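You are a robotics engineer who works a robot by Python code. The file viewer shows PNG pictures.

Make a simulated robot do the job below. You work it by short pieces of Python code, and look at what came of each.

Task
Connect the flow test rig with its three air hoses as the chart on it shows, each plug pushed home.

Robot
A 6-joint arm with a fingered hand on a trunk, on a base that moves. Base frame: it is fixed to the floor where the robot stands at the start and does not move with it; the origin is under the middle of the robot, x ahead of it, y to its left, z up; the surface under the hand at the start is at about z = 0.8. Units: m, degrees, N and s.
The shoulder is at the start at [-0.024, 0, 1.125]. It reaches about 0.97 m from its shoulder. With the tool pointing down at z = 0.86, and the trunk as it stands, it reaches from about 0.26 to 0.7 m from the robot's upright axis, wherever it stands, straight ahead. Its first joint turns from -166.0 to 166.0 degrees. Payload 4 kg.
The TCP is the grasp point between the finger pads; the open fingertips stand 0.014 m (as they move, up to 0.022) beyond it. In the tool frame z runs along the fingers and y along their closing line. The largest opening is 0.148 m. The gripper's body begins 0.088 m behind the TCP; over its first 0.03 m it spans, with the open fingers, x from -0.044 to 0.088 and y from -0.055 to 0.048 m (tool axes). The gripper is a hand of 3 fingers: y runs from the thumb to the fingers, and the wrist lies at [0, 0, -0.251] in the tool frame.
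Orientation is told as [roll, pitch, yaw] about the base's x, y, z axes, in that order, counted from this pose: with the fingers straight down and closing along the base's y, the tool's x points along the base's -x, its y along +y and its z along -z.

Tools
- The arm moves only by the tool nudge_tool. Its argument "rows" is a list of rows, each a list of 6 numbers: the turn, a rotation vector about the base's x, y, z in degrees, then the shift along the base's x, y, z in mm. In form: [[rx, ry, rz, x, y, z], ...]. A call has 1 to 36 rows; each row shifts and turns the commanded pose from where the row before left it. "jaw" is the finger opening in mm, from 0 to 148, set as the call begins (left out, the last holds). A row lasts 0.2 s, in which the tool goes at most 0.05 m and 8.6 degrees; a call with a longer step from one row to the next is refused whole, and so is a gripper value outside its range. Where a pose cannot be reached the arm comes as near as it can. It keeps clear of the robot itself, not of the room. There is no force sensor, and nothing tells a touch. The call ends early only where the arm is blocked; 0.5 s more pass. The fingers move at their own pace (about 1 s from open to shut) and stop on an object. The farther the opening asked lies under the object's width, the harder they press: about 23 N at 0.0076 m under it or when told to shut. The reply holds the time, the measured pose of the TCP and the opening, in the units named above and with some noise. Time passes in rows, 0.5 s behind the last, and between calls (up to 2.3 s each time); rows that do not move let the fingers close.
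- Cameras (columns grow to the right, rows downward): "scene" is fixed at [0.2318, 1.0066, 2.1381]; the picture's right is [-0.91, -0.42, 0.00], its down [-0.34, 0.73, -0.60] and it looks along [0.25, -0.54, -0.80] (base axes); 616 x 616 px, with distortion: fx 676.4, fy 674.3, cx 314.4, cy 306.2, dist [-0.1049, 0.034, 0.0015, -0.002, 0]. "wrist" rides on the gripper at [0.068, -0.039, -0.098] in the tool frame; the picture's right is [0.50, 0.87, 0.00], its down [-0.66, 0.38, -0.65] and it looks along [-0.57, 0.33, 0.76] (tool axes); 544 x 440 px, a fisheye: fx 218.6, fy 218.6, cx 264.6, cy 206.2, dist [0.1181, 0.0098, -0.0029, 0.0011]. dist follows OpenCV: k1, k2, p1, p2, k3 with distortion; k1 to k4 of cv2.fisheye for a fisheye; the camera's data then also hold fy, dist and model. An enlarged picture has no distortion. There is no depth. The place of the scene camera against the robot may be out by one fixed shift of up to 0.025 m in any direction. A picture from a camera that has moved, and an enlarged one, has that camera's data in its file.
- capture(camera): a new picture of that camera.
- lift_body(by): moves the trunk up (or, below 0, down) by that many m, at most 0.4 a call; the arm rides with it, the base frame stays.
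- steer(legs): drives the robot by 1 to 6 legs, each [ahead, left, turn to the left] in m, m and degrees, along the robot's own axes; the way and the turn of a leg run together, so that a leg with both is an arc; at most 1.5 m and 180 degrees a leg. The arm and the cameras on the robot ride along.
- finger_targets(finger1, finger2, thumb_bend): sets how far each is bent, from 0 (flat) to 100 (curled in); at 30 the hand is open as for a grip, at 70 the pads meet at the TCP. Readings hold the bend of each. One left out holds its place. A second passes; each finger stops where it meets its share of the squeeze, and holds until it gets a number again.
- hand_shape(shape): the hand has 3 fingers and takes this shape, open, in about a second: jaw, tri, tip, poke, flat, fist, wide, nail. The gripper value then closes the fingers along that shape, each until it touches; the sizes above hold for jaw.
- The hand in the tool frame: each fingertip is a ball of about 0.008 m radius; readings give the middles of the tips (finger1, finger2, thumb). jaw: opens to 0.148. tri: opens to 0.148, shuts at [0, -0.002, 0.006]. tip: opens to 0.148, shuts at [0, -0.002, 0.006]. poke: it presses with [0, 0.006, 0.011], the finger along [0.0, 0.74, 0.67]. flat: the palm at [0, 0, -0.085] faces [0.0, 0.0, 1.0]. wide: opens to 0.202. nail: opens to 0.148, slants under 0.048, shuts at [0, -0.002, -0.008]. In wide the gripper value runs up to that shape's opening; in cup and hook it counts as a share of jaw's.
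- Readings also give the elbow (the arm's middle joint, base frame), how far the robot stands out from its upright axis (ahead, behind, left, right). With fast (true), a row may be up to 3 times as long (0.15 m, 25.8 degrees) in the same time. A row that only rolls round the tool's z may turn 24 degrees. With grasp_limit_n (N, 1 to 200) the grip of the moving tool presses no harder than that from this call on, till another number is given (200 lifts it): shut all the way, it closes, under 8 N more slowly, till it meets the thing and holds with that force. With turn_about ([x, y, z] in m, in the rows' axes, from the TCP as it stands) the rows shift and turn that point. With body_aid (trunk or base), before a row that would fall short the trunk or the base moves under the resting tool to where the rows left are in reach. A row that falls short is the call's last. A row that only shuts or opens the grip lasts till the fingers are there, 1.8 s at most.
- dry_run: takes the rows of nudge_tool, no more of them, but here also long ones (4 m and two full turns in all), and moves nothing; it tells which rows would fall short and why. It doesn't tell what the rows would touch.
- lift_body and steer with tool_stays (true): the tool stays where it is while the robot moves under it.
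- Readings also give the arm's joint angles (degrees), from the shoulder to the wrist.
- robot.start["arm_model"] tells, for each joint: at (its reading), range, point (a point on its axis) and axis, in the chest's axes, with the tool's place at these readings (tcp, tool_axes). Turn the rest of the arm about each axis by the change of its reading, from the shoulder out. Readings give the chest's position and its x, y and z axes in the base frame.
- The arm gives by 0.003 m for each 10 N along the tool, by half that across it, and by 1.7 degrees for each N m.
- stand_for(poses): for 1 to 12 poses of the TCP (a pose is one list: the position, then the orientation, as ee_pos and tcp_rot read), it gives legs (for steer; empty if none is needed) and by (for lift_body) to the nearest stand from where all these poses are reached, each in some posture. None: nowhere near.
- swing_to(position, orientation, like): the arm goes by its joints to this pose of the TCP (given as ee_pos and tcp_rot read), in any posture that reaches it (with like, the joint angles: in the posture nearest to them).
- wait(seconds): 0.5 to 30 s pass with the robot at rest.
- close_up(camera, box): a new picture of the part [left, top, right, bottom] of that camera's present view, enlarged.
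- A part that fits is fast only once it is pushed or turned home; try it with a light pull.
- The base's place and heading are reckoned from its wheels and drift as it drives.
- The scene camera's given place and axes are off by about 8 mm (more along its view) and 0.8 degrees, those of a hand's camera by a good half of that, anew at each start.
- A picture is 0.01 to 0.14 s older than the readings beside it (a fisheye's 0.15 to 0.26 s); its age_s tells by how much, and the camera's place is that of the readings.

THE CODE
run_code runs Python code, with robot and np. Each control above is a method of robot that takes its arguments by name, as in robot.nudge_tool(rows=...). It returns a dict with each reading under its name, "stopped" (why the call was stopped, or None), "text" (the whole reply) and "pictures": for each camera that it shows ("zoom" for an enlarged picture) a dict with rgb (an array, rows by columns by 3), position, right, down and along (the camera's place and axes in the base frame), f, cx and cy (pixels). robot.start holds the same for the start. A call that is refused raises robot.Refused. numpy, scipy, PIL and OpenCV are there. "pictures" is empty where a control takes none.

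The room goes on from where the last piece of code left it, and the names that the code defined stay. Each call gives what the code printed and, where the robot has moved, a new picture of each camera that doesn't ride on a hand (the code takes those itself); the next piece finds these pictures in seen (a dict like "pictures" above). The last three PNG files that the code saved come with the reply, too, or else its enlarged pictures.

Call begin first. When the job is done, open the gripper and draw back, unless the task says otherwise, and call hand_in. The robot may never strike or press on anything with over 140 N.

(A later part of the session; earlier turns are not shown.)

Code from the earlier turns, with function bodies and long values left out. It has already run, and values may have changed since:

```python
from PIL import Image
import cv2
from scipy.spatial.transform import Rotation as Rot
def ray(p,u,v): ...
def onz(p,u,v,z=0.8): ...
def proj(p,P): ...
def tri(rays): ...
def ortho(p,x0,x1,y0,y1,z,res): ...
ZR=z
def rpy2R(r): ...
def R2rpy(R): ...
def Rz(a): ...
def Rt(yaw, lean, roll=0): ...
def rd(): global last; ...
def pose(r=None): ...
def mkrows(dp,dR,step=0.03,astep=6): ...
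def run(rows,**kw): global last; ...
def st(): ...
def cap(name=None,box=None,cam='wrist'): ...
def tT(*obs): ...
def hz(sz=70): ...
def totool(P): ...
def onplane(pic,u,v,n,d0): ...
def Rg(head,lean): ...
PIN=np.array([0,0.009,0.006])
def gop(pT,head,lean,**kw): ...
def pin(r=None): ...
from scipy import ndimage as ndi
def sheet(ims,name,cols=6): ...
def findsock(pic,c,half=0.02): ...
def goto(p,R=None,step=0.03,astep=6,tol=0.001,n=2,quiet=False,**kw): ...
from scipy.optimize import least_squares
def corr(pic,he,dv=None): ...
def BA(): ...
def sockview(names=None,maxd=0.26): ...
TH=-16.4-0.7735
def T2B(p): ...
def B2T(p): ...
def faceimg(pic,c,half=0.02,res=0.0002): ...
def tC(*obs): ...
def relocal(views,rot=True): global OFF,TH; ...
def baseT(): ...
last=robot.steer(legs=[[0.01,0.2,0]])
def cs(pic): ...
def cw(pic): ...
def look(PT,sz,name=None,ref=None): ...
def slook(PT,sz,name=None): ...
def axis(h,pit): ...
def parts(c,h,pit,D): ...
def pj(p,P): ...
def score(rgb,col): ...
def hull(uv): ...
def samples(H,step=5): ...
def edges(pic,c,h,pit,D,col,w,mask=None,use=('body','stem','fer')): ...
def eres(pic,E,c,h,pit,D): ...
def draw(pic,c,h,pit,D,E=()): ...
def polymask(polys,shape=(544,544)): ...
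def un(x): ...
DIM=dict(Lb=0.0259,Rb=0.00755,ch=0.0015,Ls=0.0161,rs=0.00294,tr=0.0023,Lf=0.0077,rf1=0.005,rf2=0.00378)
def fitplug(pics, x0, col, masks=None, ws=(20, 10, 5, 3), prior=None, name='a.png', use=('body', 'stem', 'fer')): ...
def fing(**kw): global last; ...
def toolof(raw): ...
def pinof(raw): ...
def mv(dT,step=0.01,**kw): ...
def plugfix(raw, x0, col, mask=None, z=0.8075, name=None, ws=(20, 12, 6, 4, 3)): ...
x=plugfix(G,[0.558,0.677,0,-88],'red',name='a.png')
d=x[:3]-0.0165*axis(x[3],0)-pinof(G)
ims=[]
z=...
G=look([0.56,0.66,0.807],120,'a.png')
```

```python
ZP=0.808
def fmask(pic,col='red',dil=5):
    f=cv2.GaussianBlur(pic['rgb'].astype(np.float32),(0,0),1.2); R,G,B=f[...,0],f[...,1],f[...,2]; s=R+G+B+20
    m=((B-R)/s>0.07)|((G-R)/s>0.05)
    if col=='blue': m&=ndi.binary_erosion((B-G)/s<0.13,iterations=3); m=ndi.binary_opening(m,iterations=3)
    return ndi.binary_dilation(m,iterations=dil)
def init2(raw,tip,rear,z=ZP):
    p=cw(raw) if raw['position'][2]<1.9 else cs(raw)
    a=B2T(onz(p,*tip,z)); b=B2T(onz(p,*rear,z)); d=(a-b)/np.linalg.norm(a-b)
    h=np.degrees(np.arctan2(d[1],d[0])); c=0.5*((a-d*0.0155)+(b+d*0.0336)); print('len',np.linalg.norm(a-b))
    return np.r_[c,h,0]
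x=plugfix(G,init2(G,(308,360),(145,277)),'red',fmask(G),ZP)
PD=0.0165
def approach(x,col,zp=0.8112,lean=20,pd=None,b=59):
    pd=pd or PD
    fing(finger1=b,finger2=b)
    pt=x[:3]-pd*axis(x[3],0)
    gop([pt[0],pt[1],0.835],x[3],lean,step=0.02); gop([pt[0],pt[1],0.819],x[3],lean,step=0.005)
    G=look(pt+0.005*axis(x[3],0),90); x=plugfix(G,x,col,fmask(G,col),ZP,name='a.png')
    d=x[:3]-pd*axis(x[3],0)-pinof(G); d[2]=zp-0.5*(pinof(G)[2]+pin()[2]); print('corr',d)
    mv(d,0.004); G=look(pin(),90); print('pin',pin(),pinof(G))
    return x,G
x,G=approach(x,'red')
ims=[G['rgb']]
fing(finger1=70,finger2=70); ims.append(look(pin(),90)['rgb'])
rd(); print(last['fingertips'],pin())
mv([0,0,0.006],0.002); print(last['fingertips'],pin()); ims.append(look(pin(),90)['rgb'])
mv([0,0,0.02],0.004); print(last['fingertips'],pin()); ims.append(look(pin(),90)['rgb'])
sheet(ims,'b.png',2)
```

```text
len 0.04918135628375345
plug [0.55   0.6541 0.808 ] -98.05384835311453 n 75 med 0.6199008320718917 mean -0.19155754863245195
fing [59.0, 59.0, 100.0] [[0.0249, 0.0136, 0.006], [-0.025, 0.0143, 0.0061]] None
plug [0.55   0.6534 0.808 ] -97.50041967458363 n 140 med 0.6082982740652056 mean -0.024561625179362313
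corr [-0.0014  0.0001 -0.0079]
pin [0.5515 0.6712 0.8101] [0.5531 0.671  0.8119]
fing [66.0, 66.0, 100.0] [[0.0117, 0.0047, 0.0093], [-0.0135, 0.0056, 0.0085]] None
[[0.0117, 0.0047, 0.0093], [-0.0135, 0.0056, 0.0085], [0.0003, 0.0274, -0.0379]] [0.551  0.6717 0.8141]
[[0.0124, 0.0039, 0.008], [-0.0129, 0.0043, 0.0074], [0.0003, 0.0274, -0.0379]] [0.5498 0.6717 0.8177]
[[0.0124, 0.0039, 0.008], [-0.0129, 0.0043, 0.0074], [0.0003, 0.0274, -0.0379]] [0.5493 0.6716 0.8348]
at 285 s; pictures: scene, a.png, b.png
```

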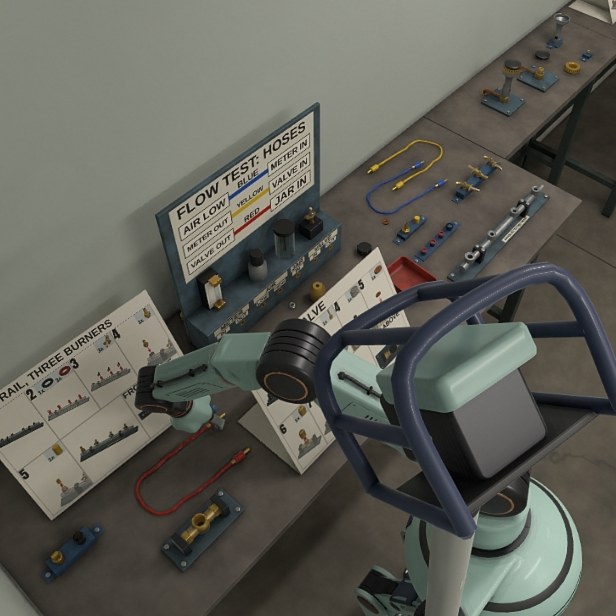

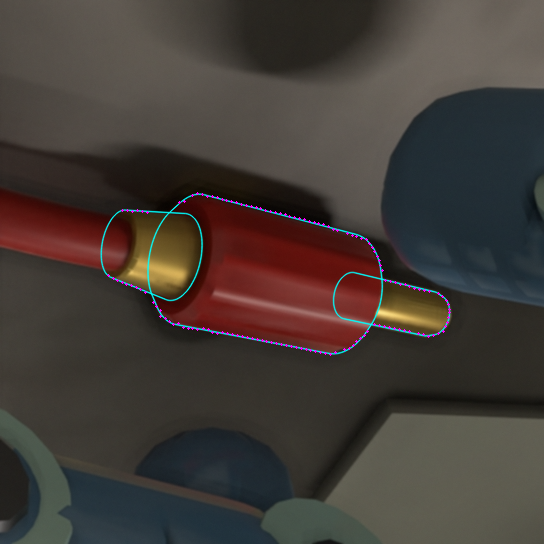

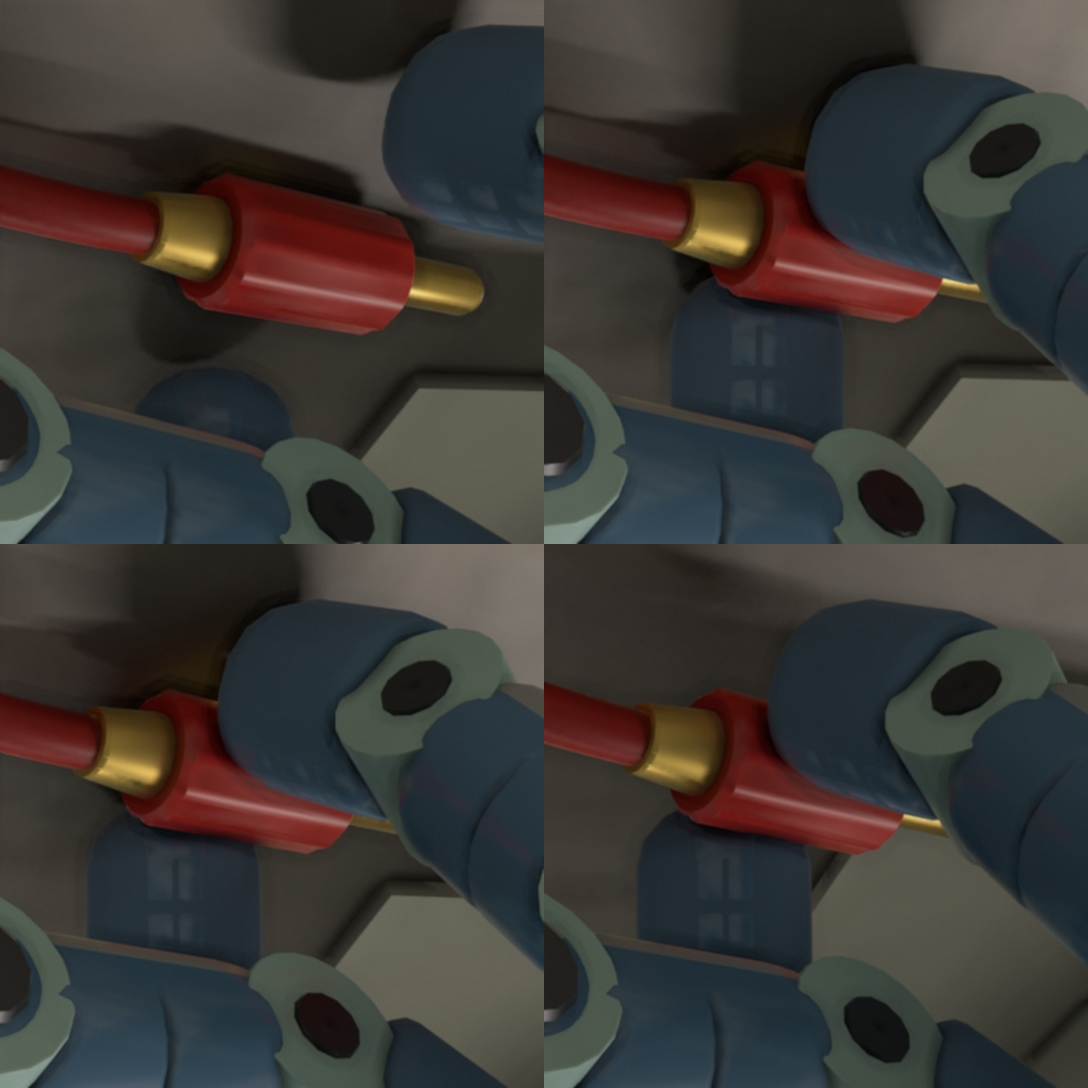

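```python
def plugin(raw,x):
    p,R=toolof(raw); c=R.T@(T2B(x[:3])-p); a=R.T@(Rz(TH)@axis(x[3],x[4])); return c,a
def plugT(p,R,ca):
    c=B2T(p+R@ca[0]); a=Rz(-TH)@(R@ca[1]); return np.r_[c,np.degrees(np.arctan2(a[1],a[0])),np.degrees(np.arcsin(a[2]))]
def canon(raw,head=0,lean=20):
    # the same picture as if the tool stood at a fixed pose with its pinch at T(0,0,0)
    p,R=toolof(raw); R2=Rg(head,lean); p2=T2B([0,0,0])-R2@PIN; M=R2@R.T
    q=dict(raw); q['position']=p2+M@(raw['position']-p)
    for k in ('right','down','along'): q[k]=M@np.array(raw[k])
    return q
def handpic(sz=90):
    return cap(None,[277-sz/2,196-sz/2,277+sz/2,196+sz/2])
def inhand(col,x0,name='a.png',ws=(20,12,6,4,3),raw=None,extra=None,prior=None):
    raw=raw or handpic(); q=canon(raw); m=fmask(raw,col)
    if extra is not None: m|=extra
    x=fitplug([cw(q)],x0,col,[m],ws=ws,name=name,prior=prior)
    tip=x[:3]+DIM['Ls']*axis(x[3],x[4]); print('tip',tip*1000)
    return x,raw
ref=cw(cap()); print(proj(ref,T2B(pin())))
xh,raw=inhand('red',[0.014,0,-0.003,0,0])
mv([0,0.03,0.12],0.015); print(last['fingertips'])
xh2,raw=inhand('red',xh,'b.png'); slook(pin()-[0,0,0.05],200,'c.png');
```

```text
[[277.8404 199.9644]]
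fit [ 0.0138 -0.0019 -0.0078 -1.5798 -0.5631] sd [0.0006 0.0003 0.0003 1.348  1.6894] n 73 med 0.6340275599071532
tip [29.9381 -2.322  -7.9552]
[[0.0124, 0.0039, 0.008], [-0.0129, 0.0043, 0.0074], [0.0003, 0.0274, -0.0379]]
fit [ 0.0145 -0.0015 -0.0061  2.7342  9.519 ] sd [0.0002 0.0001 0.0002 0.4766 0.6287] n 69 med 0.33730166070060363
tip [30.3776 -0.7125 -3.4362]
at 288 s; pictures: scene, a.png, b.png, c.png
```

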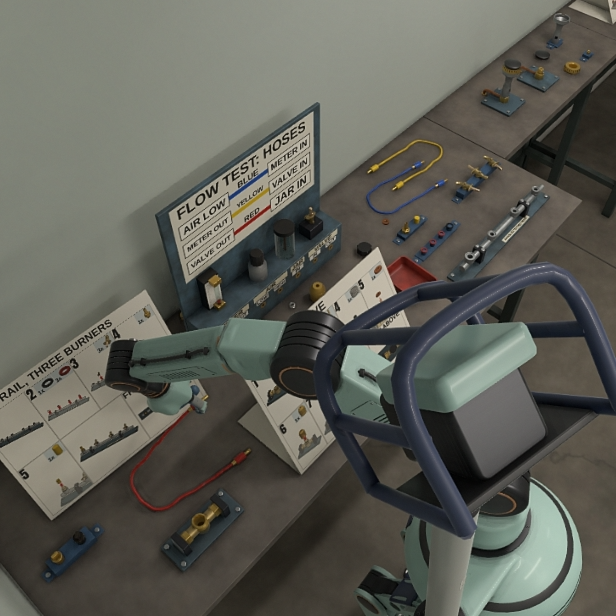

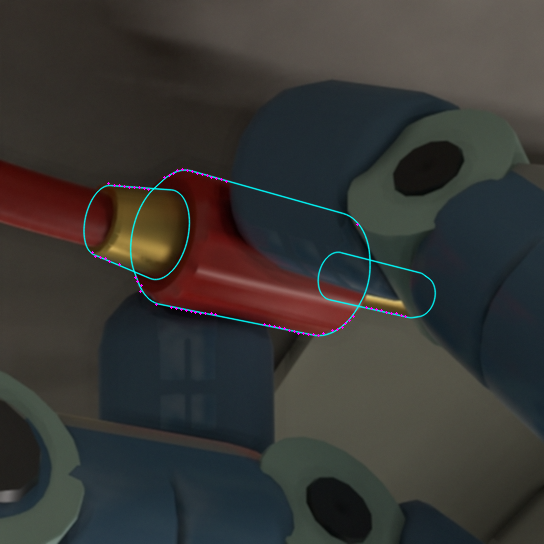

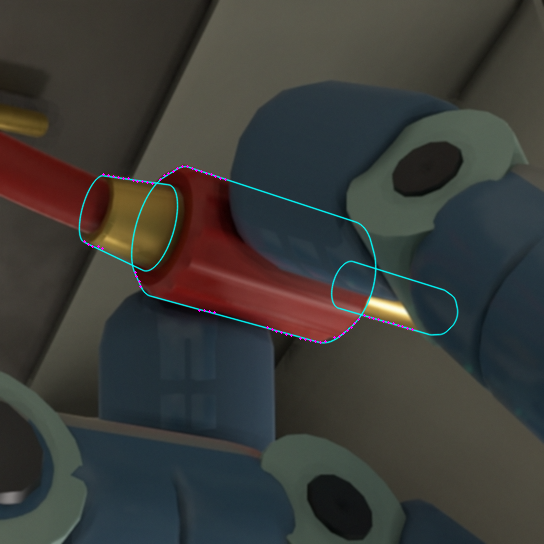

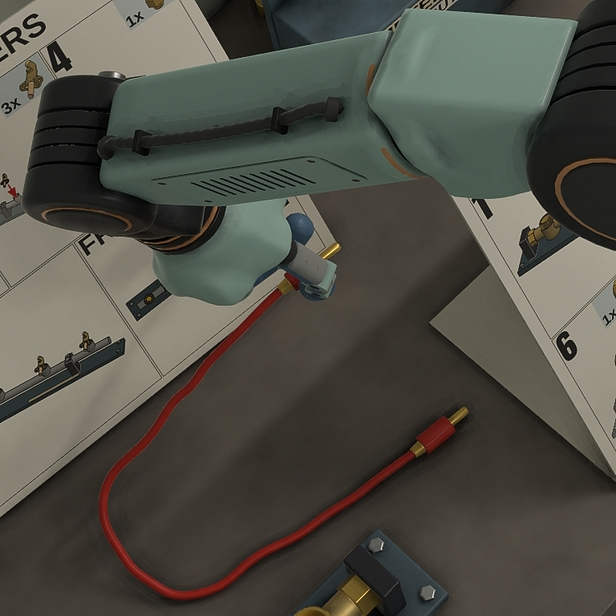

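```python
last=robot.wait(seconds=8); xh3,raw=inhand('red',xh2,None,ws=(10,5,3))
mv([0,-0.02,-0.105],0.015); print(pin(),last['fingertips']); xh4,raw=inhand('red',xh3,'a.png')
last=robot.wait(seconds=8); xh5,raw=inhand('red',xh4,'b.png',ws=(10,5,3))
```

```text
fit [ 0.0147 -0.0016 -0.0063  2.515   9.1366] sd [0.0003 0.0002 0.0002 1.0475 1.3074] n 66 med 0.49286044678868995
tip [30.5318 -0.8627 -3.7495]
[0.5494 0.6834 0.8506] [[0.0124, 0.0039, 0.008], [-0.0129, 0.0043, 0.0074], [0.0003, 0.0274, -0.0379]]
fit [ 0.0154 -0.0022 -0.0076  3.1785  8.7117] sd [0.0004 0.0002 0.0002 1.4445 1.8534] n 76 med 0.35061213978301
tip [31.3329 -1.3594 -5.1948]
fit [ 0.0156 -0.0022 -0.0076  3.793   9.4497] sd [0.0004 0.0002 0.0002 1.4676 1.8687] n 74 med 0.278073389310606
tip [31.3999 -1.1803 -5.002 ]
at 306 s; pictures: scene, a.png, b.png
```

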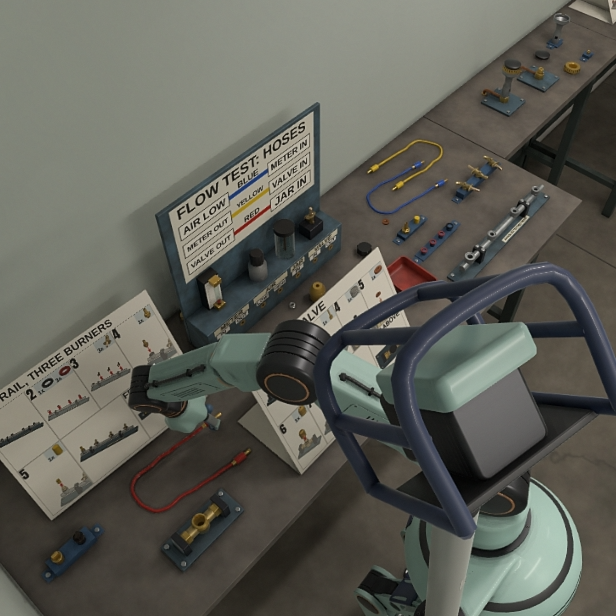

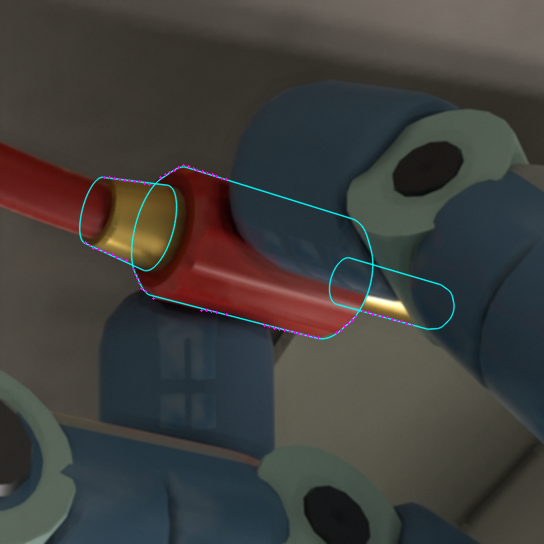

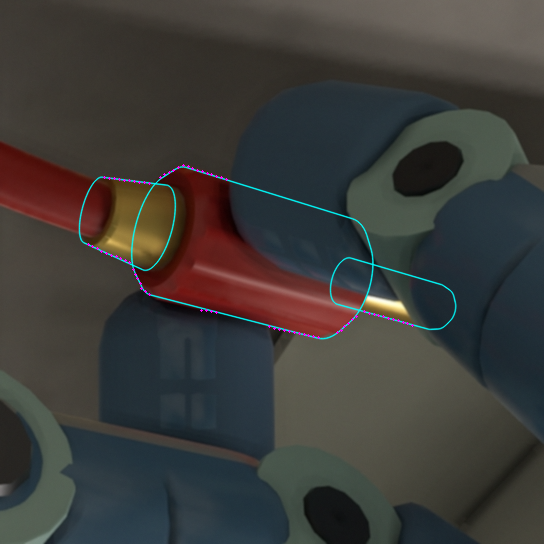

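```python
HS=[((0,0,-.11),.05,'palm'),((0,0,-.15),.042,'palm2'),((0,0,-.19),.04,'flange'),((0,0,-.251),.055,'wrist'),((.083,-.048,-.115),.018,'cam'),((.06,-.035,-.14),.012,'camarm'),
    ((.042,.024,-.041),.012,'k1'),((-.042,.024,-.041),.012,'k2'),((0,-.025,-.038),.011,'kt'),((0,.028,-.039),.01,'tt')]
def boxd(P,lo,hi): return np.linalg.norm(np.maximum(0,np.maximum(np.array(lo)-P,P-np.array(hi))))
def polyd(P,poly,v0,v1):
    d=-cv2.pointPolygonTest((np.array(poly,np.float32)*1000).reshape(-1,1,2),(float(P[0]*1000),float(P[2]*1000)),True)/1000
    return np.hypot(max(d,0),max(0,v0-P[1],P[1]-v1))
OBS={'easel':lambda P:polyd(P,[(.333,.8),(.52,.8),(.45,.99),(.487,1.06),(.48,1.066)],.203,.637),
 'block':lambda P:boxd(P,(.679,.085,.8),(.8,.557,.911)),'items':lambda P:boxd(P,(.686,.12,.9),(.8,.53,1.025)),'board':lambda P:boxd(P,(.745,.085,.8),(.8,.557,1.26)),
 'easel2':lambda P:polyd(P,[(.62,.8),(.82,.8),(.78,1.066),(.768,1.066)],.618,1.06),'wall':lambda P:.845-P[0],'brass':lambda P:boxd(P,(.604,.231,.8),(.638,.265,.847))}
def clear(pT,h,l,base=None,show=False):
    R=Rg(h,l); p=T2B(pT)-R@PIN; pts=[(B2T(p+R@np.array(c)),r,n) for c,r,n in HS]
    W=pts[3][0]
    if base is None: sh=B2T(np.array(last['chest position'])+0.03*np.array(last['chest axes'][0]))
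    else: sh=np.array([base[0]-0.024,base[1],1.125])
    d=np.linalg.norm(W-sh); a,b=0.376,0.347; out=[]
    if d<a+b:
        e=(W-sh)/d; n=np.array([0,0,1.])-e*e[2]; n/=np.linalg.norm(n); x=(a*a-b*b+d*d)/(2*d); E=sh+e*x+n*np.sqrt(a*a-x*x)
        pts+=[(W+(E-W)*t,.045,'fore') for t in np.linspace(.1,1,10)]
    out=sorted((round(f(P)-r,3),n,k) for P,r,n in pts for k,f in OBS.items())
    if show: print('reach',round(d,3),out[:3])
    return out[0][0],d,out[0]
def curhl():
    p,R=pose(); M=Rz(-TH)@R; l=M[:,0]; h=np.degrees(np.arctan2(-l[0],l[1])); f=axis(h,0)
    return h,np.degrees(np.arctan2(M[:,2]@f,-M[2,2]))
def path(wps,step=0.02,astep=4,minc=0.008,force=False,**kw):
    cur=np.r_[pin(),curhl()]; p0,Rp=pose(); rows=[]; worst=(9,0,None,None); mr=0
    for w in wps:
        w=np.array(w,float); dh=w[3]-cur[3]
        if abs(dh)>300: cur[3]+=360*np.sign(dh)
        n=max(1,int(np.ceil(max(np.linalg.norm(w[:3]-cur[:3])/step,np.linalg.norm(w[3:]-cur[3:])/astep))))
        for i in range(1,n+1):
            q=cur+(w-cur)*i/n; R=Rg(q[3],q[4]); p=T2B(q[:3])-R@PIN
            c=clear(q[:3],q[3],q[4]); mr=max(mr,c[1])
            if c[0]<worst[0]: worst=(*c,q)
            rows.append(list(map(float,np.r_[Rot.from_matrix(R@Rp.T).as_rotvec(degrees=True),(p-p0)*1000]))); p0,Rp=p,R
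        cur=w
    print('path rows',len(rows),'min clear',worst[2],worst[3],'max reach',round(mr,3))
    if (worst[0]<minc or mr>0.712) and not force: print('NOT RUN'); return False
    ok=run(rows,**kw)
    if 'out of reach' in last['text'] or 'short' in last['text']: print(last['text'])
    rd(); print('at',pin(),np.round(curhl(),1),last['joint angles'],last['fingertips'][:2]); return ok
print(curhl()); clear([0.665,0.1315,0.857],0,20,show=True); clear([0.665,0.1315,0.857],0,20,base=(0.03,0.25),show=True); clear([0.64,0.38,0.857],0,20,base=(0.03,0.3),show=True)
path([[0.568,0.63,0.90,-90,30],[0.57,0.56,0.92,-90,33],[0.57,0.42,0.92,-90,33]])
xh,raw=inhand('red',xh5,'a.png'); cap('b.png');
```

```text
(np.float64(-98.20419065992323), np.float64(19.800111251960576))
reach 0.683 [(np.float64(0.002), 'tt', 'block'), (np.float64(0.004), 'k1', 'block'), (np.float64(0.004), 'k2', 'block')]
reach 0.576 [(np.float64(0.002), 'tt', 'block'), (np.float64(0.004), 'k1', 'block'), (np.float64(0.004), 'k2', 'block')]
reach 0.544 [(np.float64(0.012), 'wrist', 'easel'), (np.float64(0.023), 'fore', 'easel'), (np.float64(0.027), 'tt', 'block')]
path rows 16 min clear (np.float64(0.015), 'cam', 'items') [  0.57   0.42   0.92 -90.    33.  ] max reach 0.621
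at [0.5733 0.4183 0.9213] [-89.6  33. ] [-5.3, 39.7, 0.0, 88.0, -41.9, 55.9, 122.7] [[0.0124, 0.0039, 0.008], [-0.0129, 0.0043, 0.0074]]
fit [ 0.0155 -0.0023 -0.0076  3.5811 10.5965] sd [0.0002 0.0002 0.0002 1.2659 1.5298] n 80 med 0.5282382512442751
tip [31.3113 -1.3269 -4.6292]
at 310 s; pictures: scene, a.png, b.png
```

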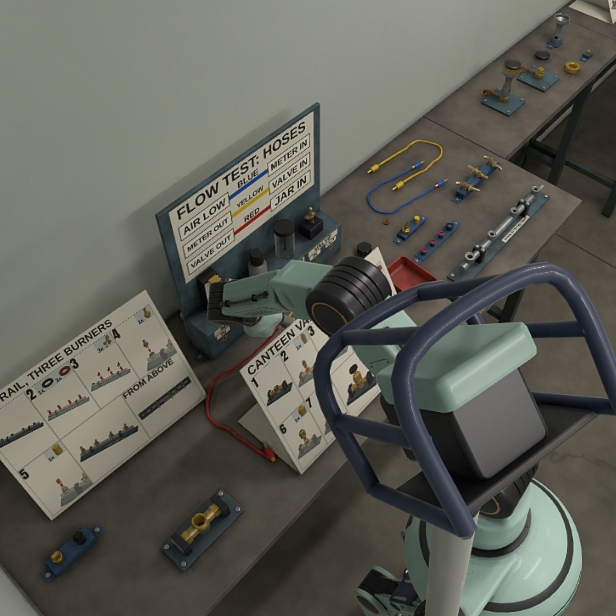

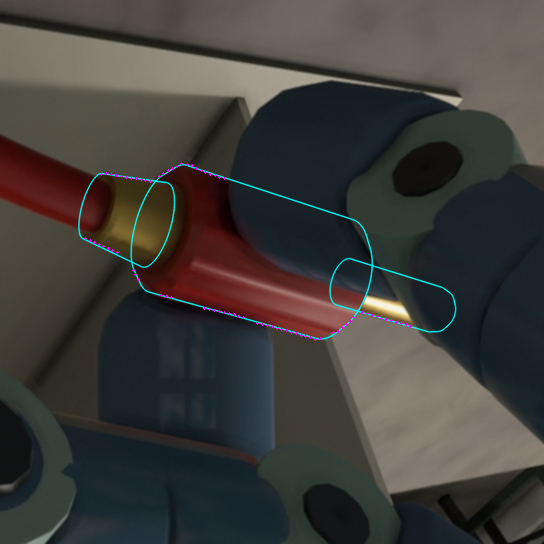

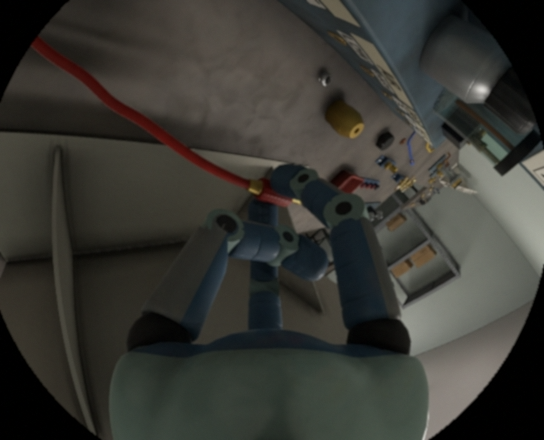

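```python
print(baseT())
last=robot.steer(legs=[[0,-0.13,0]],tool_stays=True); print(last['text']); rd(); print(baseT(),pin(),curhl())
slook([0.48,0.66,0.81],130,'a.png');
```

```text
(array([0.0282, 0.5137]), np.float64(-0.004190659923207107))
time: 313.6
ee_pos: [0.675, 0.2413, 0.9222]
tcp_rot: [32.9, 0.3, 163.3]
gripper_width: 0.0389
shape: fingers
bend: [66.0, 66.0, 100.0]
fingertips: [[0.0124, 0.0039, 0.008], [-0.0117, 0.0041, 0.0081], [0.0003, 0.0274, -0.0379]]
joint angles: [-18.0, 43.3, 0.0, 81.1, -37.7, 65.0, 129.4]
elbow: [0.429, 0.3596, 1.336]
trunk travel left (down, up): [-0.275, 0.042]
robot x, y, heading: [0.1386, 0.3582, -17.1]
stands out: [0.639, 0.278, 0.35, 0.26]
chest position: [0.0864, 0.3736, 1.1284]
chest axes: [[0.9481, -0.2891, -0.1322], [0.2916, 0.9565, -0.0002], [0.1266, -0.0384, 0.9912]]
(array([0.0267, 0.385 ]), np.float64(-0.004190659923207107)) [0.5739 0.4198 0.9217] (np.float64(-89.60419065992319), np.float64(32.90035819137505))
at 314 s; pictures: scene, a.png
```

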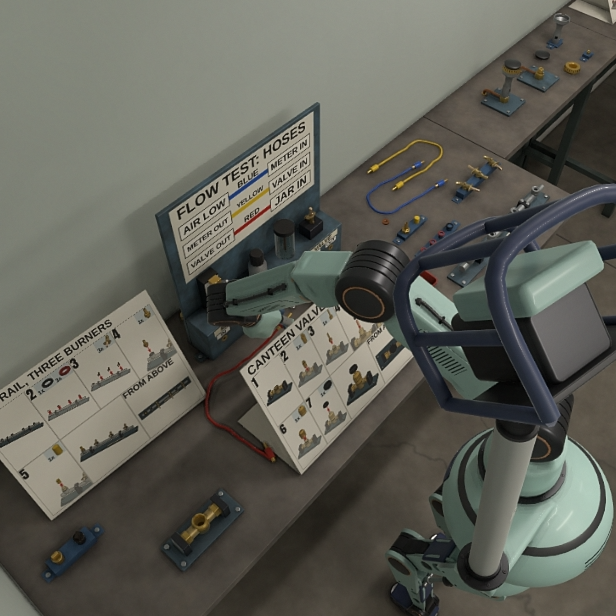

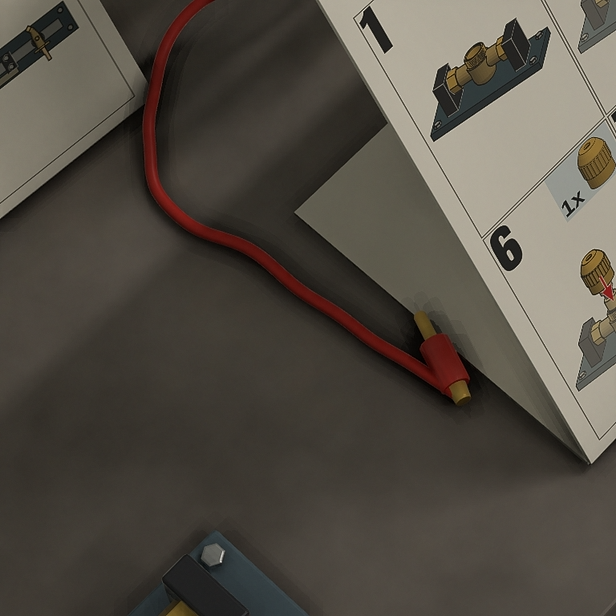

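```python
ims=[]
for v in (0.39,0.36,0.33,0.30):
    path([[0.572,v,0.92,-90,33]],step=0.008); ims.append(cv2.resize(slook([0.5,0.65,0.81],130)['rgb'],(480,480)))
sheet(ims,'a.png',2)
```

```text
path rows 4 min clear (np.float64(0.012), 'cam', 'items') [  0.5734   0.4123   0.9213 -89.7031  32.9253] max reach 0.597
at [0.5709 0.3923 0.9213] [-90.1  33.3] [-15.3, 42.4, 0.0, 83.3, -38.6, 63.3, 128.5] [[0.0124, 0.0039, 0.008], [-0.0117, 0.0041, 0.0081]]
path rows 5 min clear (np.float64(0.013), 'cam', 'items') [  0.5715   0.3729   0.9205 -90.0417  33.12  ] max reach 0.589
at [0.5722 0.3585 0.9192] [-90.2  33. ] [-12.0, 41.3, 0.0, 85.4, -39.7, 60.4, 127.0] [[0.0124, 0.0039, 0.008], [-0.0117, 0.0041, 0.0081]]
path rows 4 min clear (np.float64(0.013), 'cam', 'items') [  0.5722   0.3514   0.9194 -90.1531  33.    ] max reach 0.582
at [0.5724 0.3298 0.9205] [-89.7  32.6] [-9.1, 40.3, 0.0, 86.9, -40.3, 58.3, 124.5] [[0.0124, 0.0039, 0.008], [-0.0117, 0.0041, 0.0081]]
path rows 4 min clear (np.float64(0.013), 'cam', 'items') [  0.5723   0.3224   0.9204 -89.7781  32.7   ] max reach 0.576
at [0.5725 0.3003 0.9196] [-90.1  33.3] [-6.4, 40.3, 0.0, 87.5, -41.5, 57.1, 123.7] [[0.0124, 0.0039, 0.008], [-0.0117, 0.0041, 0.0081]]
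at 321 s; pictures: scene, a.png
```

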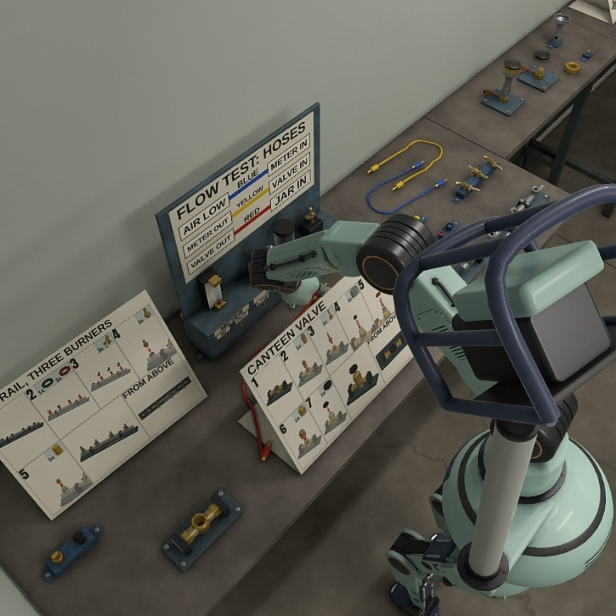

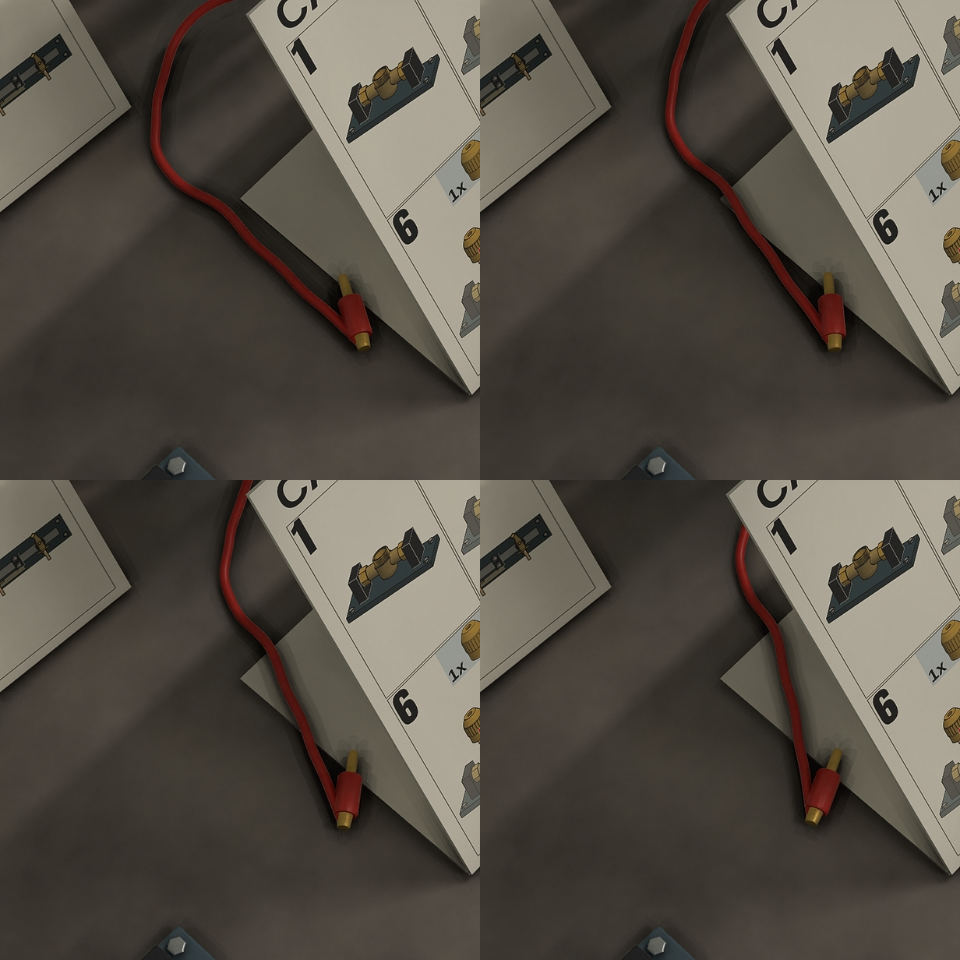

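```python
ims=[]
for u,v in ((0.575,0.275),(0.575,0.25),(0.575,0.225),(0.575,0.20)):
    path([[u,v,0.93,-90,33]],step=0.006); ims.append(cv2.resize(slook([0.47,0.63,0.81],110)['rgb'],(480,480)))
sheet(ims,'a.png',2); xh,raw=inhand('red',xh,None); cap('b.png');
```

```text
path rows 5 min clear (np.float64(0.01), 'cam', 'items') [  0.5745   0.2801   0.9279 -90.0208  33.0601] max reach 0.574
at [0.5731 0.2743 0.9308] [-90.1  33. ] [-3.7, 38.8, 0.0, 87.9, -41.5, 56.1, 121.0] [[0.0124, 0.0039, 0.008], [-0.0117, 0.0041, 0.0081]]
path rows 5 min clear (np.float64(0.01), 'cam', 'items') [  0.5746   0.2549   0.9302 -90.0208  33.    ] max reach 0.573
at [0.5765 0.2508 0.9288] [-89.6  32.9] [-1.2, 39.0, 0.0, 87.8, -42.1, 54.5, 118.9] [[0.0124, 0.0039, 0.008], [-0.0117, 0.0041, 0.0081]]
path rows 5 min clear (np.float64(0.009), 'cam', 'items') [  0.5762   0.2456   0.929  -89.6834  32.9203] max reach 0.574
at [0.5746 0.226  0.9291] [-90.   33.2] [1.2, 39.2, 0.0, 87.5, -42.5, 53.9, 117.2] [[0.0124, 0.0039, 0.008], [-0.0117, 0.0041, 0.0081]]
path rows 5 min clear (np.float64(0.01), 'cam', 'items') [  0.5747   0.2208   0.9293 -90.0034  33.1601] max reach 0.574
at [0.5752 0.1993 0.9317] [-90.1  32.9] [4.0, 38.9, 0.0, 87.5, -42.6, 52.2, 115.0] [[0.0124, 0.0039, 0.008], [-0.0117, 0.0041, 0.0081]]
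fit [ 0.0167 -0.0029 -0.0078 12.5273 23.5062] sd [0.0003 0.0004 0.0004 2.7119 3.0474] n 66 med 0.6047066550949722
tip [31.1064  0.2997 -1.4133]
at 329 s; pictures: scene, a.png, b.png
```

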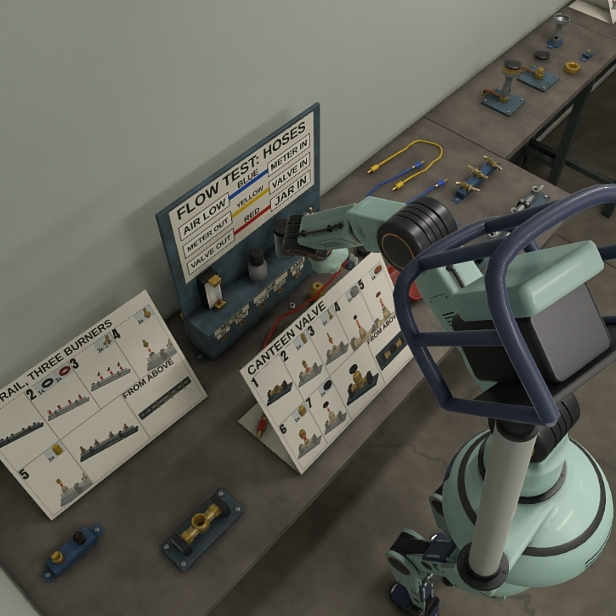

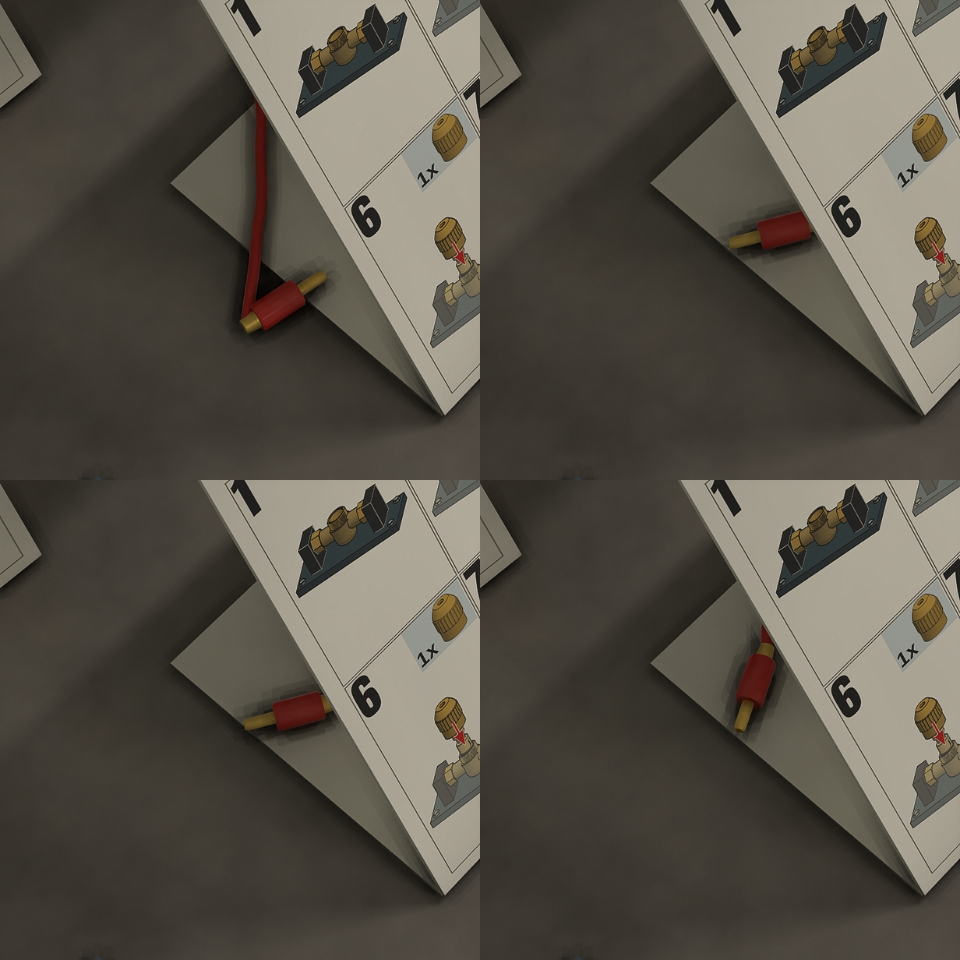

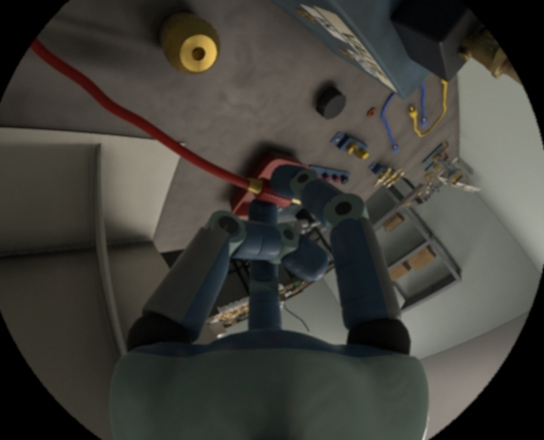

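```python
xh,raw=inhand('red',xh,None); ims=[draw(cw(canon(raw)),xh[:3],xh[3],xh[4],DIM)]
for u,v in ((0.58,0.17),(0.585,0.14),(0.59,0.11)):
    path([[u,v,0.94,-90,25]],step=0.006,minc=0.0); ims.append(cv2.resize(slook([0.55,0.45,0.81],180)['rgb'],(544,544)))
sheet(ims,'a.png',2); xh,raw=inhand('red',xh,'c.png'); cap('b.png');
```

```text
fit [ 0.0172 -0.0036 -0.0087 11.4087 22.5288] sd [0.0006 0.0007 0.0008 3.2213 3.6169] n 69 med 0.4450713177264163
tip [31.7724 -0.6669 -2.505 ]
path rows 6 min clear (np.float64(0.005), 'cam', 'items') [  0.58   0.17   0.94 -90.    25.  ] max reach 0.588
at [0.5777 0.1696 0.9386] [-90.  25.] [10.0, 38.2, 0.0, 84.1, -31.0, 50.4, 100.4] [[0.0124, 0.0039, 0.008], [-0.0117, 0.0041, 0.0081]]
path rows 6 min clear (np.float64(0.0), 'cam', 'items') [  0.585   0.14    0.94  -90.     25.   ] max reach 0.598
at [0.5883 0.1401 0.9409] [-90.1  24.7] [12.9, 39.9, 0.0, 80.4, -29.6, 50.5, 96.3] [[0.0124, 0.0039, 0.008], [-0.0117, 0.0041, 0.0081]]
path rows 6 min clear (np.float64(-0.005), 'cam', 'items') [  0.5897   0.115    0.9401 -90.0174  24.95  ] max reach 0.61
NOT RUN
fit [ 0.0157 -0.002  -0.0067 10.704  22.4628] sd [0.0003 0.0004 0.0005 2.6533 3.0241] n 84 med 0.5186262306185156
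tip [30.2733  0.7595 -0.5642]
at 333 s; pictures: scene, a.png, c.png, b.png
```

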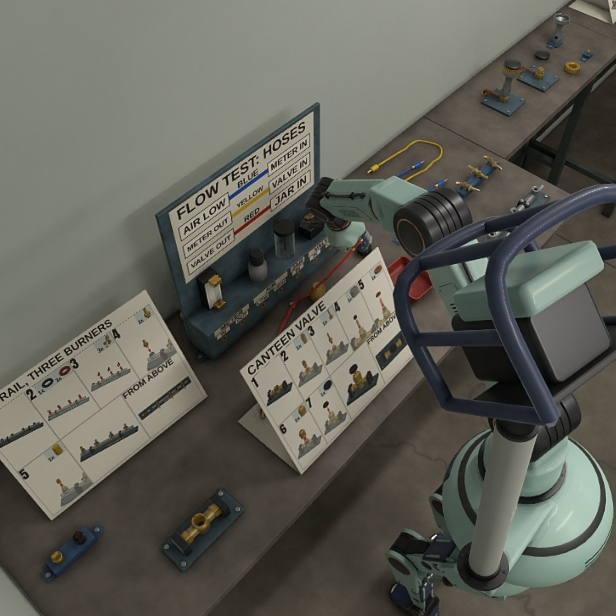

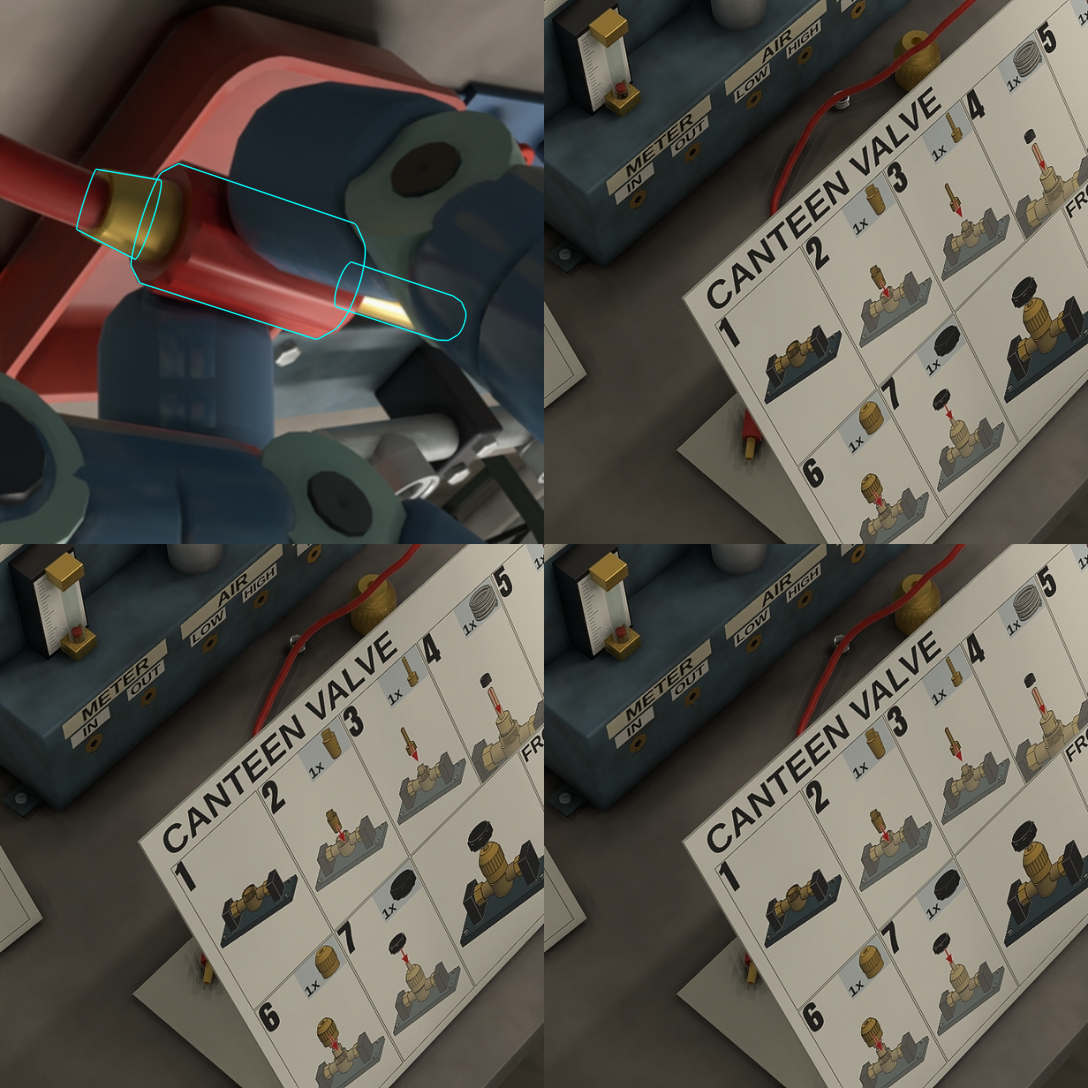

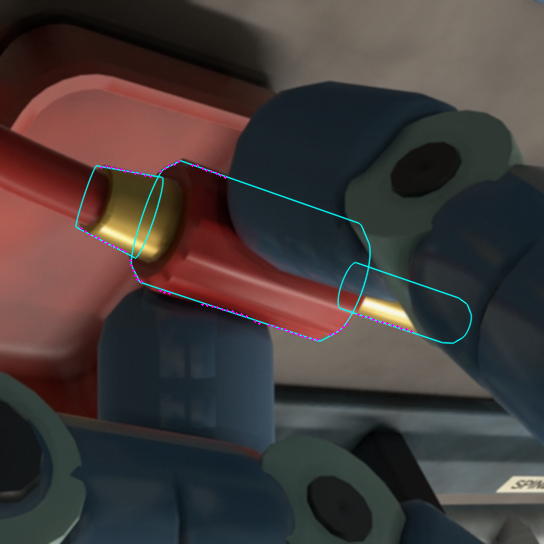

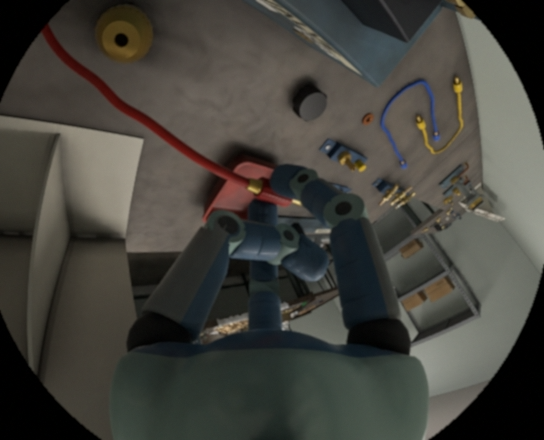

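```python
ims=[]
for u,v in ((0.58,0.115),(0.58,0.09),(0.585,0.065),(0.59,0.04)):
    path([[u,v,0.94,-90,22]],step=0.006,minc=-0.002); ims.append(cv2.resize(slook([0.55,0.45,0.81],180)['rgb'],(544,544)))
    print(last['fingertips'])
sheet(ims,'a.png',2); raw=handpic(); Image.fromarray(raw['rgb']).save('c.png'); cap('b.png');
```

```text
path rows 5 min clear (np.float64(-0.002), 'cam', 'items') [  0.5867   0.1351   0.9407 -90.0834  24.16  ] max reach 0.603
at [0.5769 0.114  0.9394] [-90.1  22.3] [16.5, 39.6, 0.0, 80.3, -25.8, 49.2, 90.4] [[0.0124, 0.0039, 0.008], [-0.0117, 0.0041, 0.0081]]
[[0.0124, 0.0039, 0.008], [-0.0117, 0.0041, 0.0081], [0.0003, 0.0274, -0.0379]]
path rows 5 min clear (np.float64(0.006), 'cam', 'items') [  0.5794   0.0948   0.9399 -90.0208  22.06  ] max reach 0.61
at [0.5808 0.0905 0.9394] [-90.2  22. ] [18.6, 41.4, 0.0, 77.0, -24.4, 50.2, 86.9] [[0.0124, 0.0039, 0.008], [-0.0117, 0.0041, 0.0081]]
[[0.0124, 0.0039, 0.008], [-0.0117, 0.0041, 0.0081], [0.0003, 0.0274, -0.0379]]
path rows 5 min clear (np.float64(0.001), 'cam', 'items') [  0.585   0.065   0.94  -90.     22.   ] max reach 0.623
at [0.585  0.0657 0.9394] [-89.6  21.6] [20.9, 42.8, 0.0, 74.2, -23.0, 50.1, 83.1] [[0.0124, 0.0039, 0.008], [-0.0117, 0.0041, 0.0081]]
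[[0.0124, 0.0039, 0.008], [-0.0117, 0.0041, 0.0081], [0.0003, 0.0274, -0.0379]]
path rows 5 min clear (np.float64(-0.004), 'cam', 'items') [  0.59   0.04   0.94 -90.    22.  ] max reach 0.637
NOT RUN
[[0.0124, 0.0039, 0.008], [-0.0117, 0.0041, 0.0081], [0.0003, 0.0274, -0.0379]]
at 339 s; pictures: scene, a.png, c.png, b.png
```

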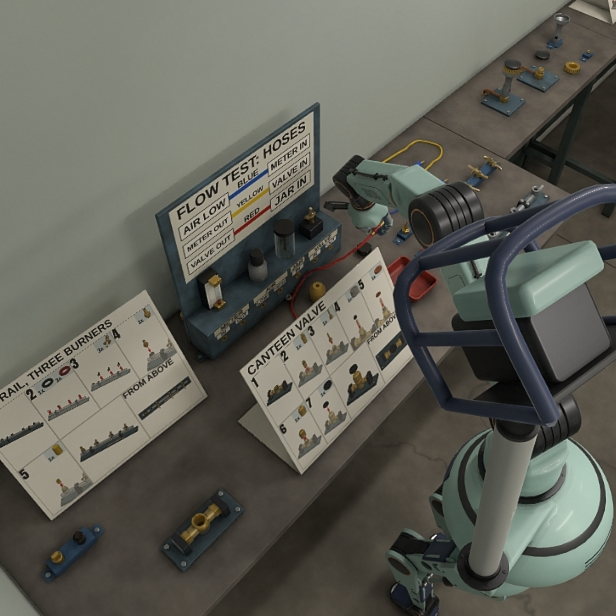

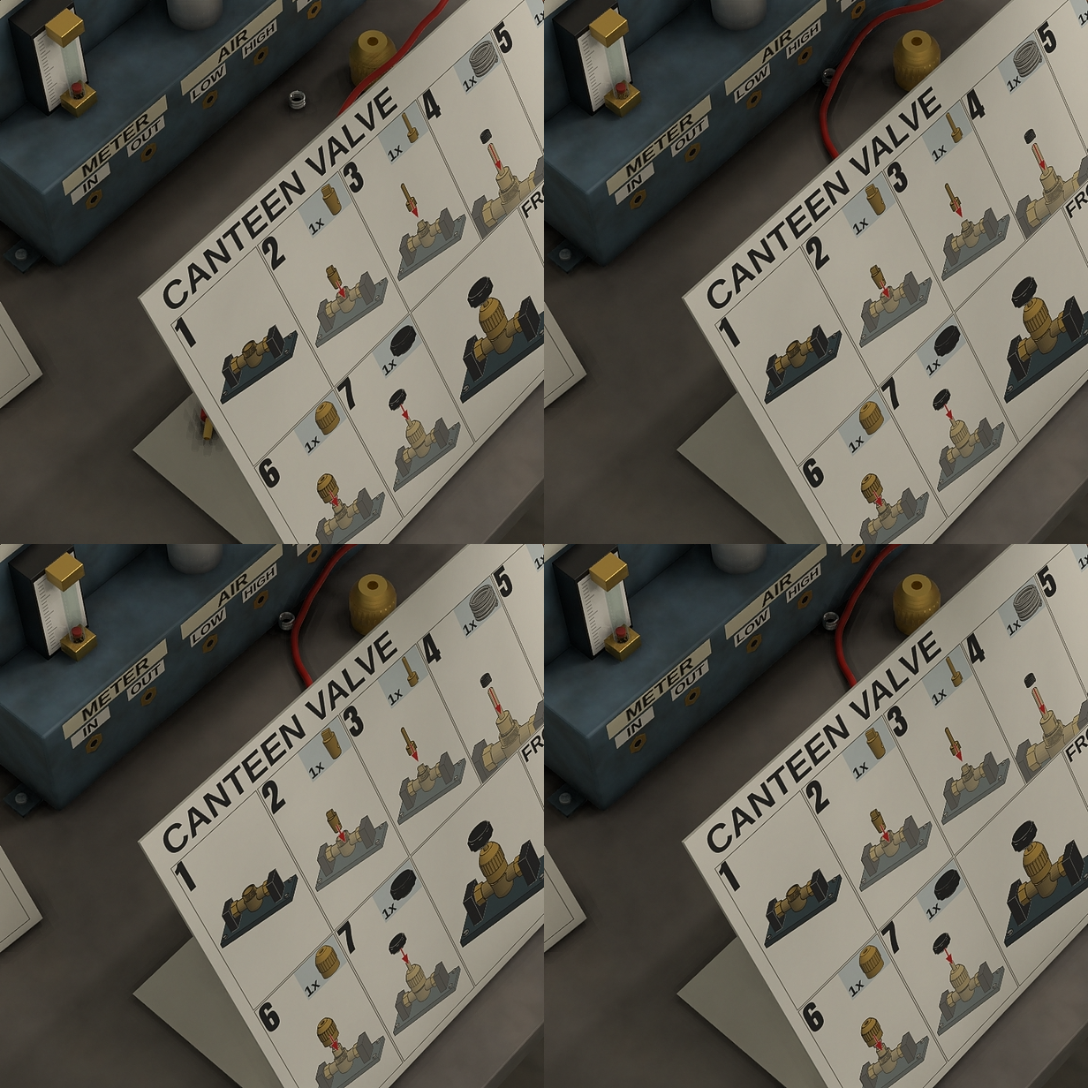

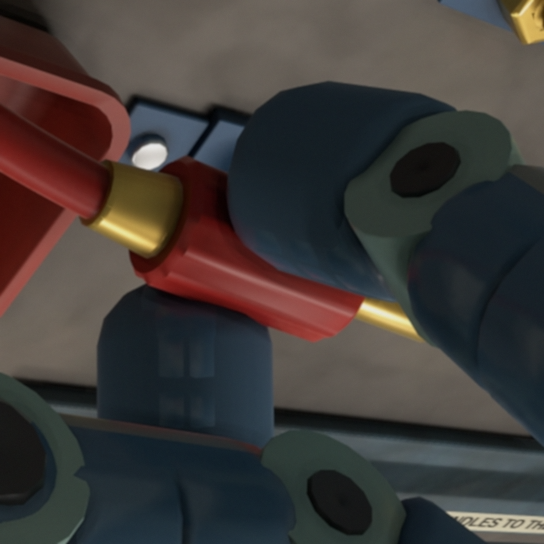

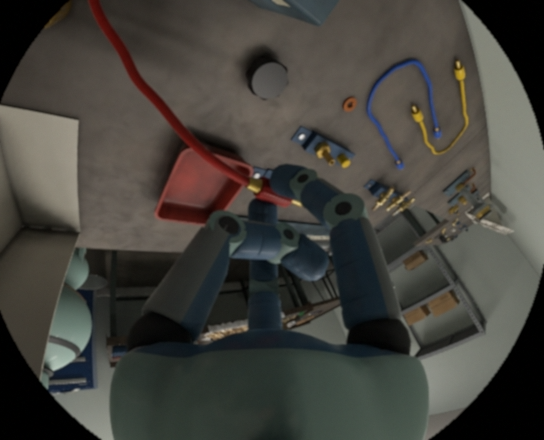

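```python
A1=slook([0.65,0.29,0.81],60,'a.png'); A2=slook([0.63,0.2,0.85],130,'b.png')
print(B2T(onz(cs(ZR),371,344,0.806)))
```

```text
[0.65   0.311  0.8056]
at 339 s; pictures: a.png, b.png
```

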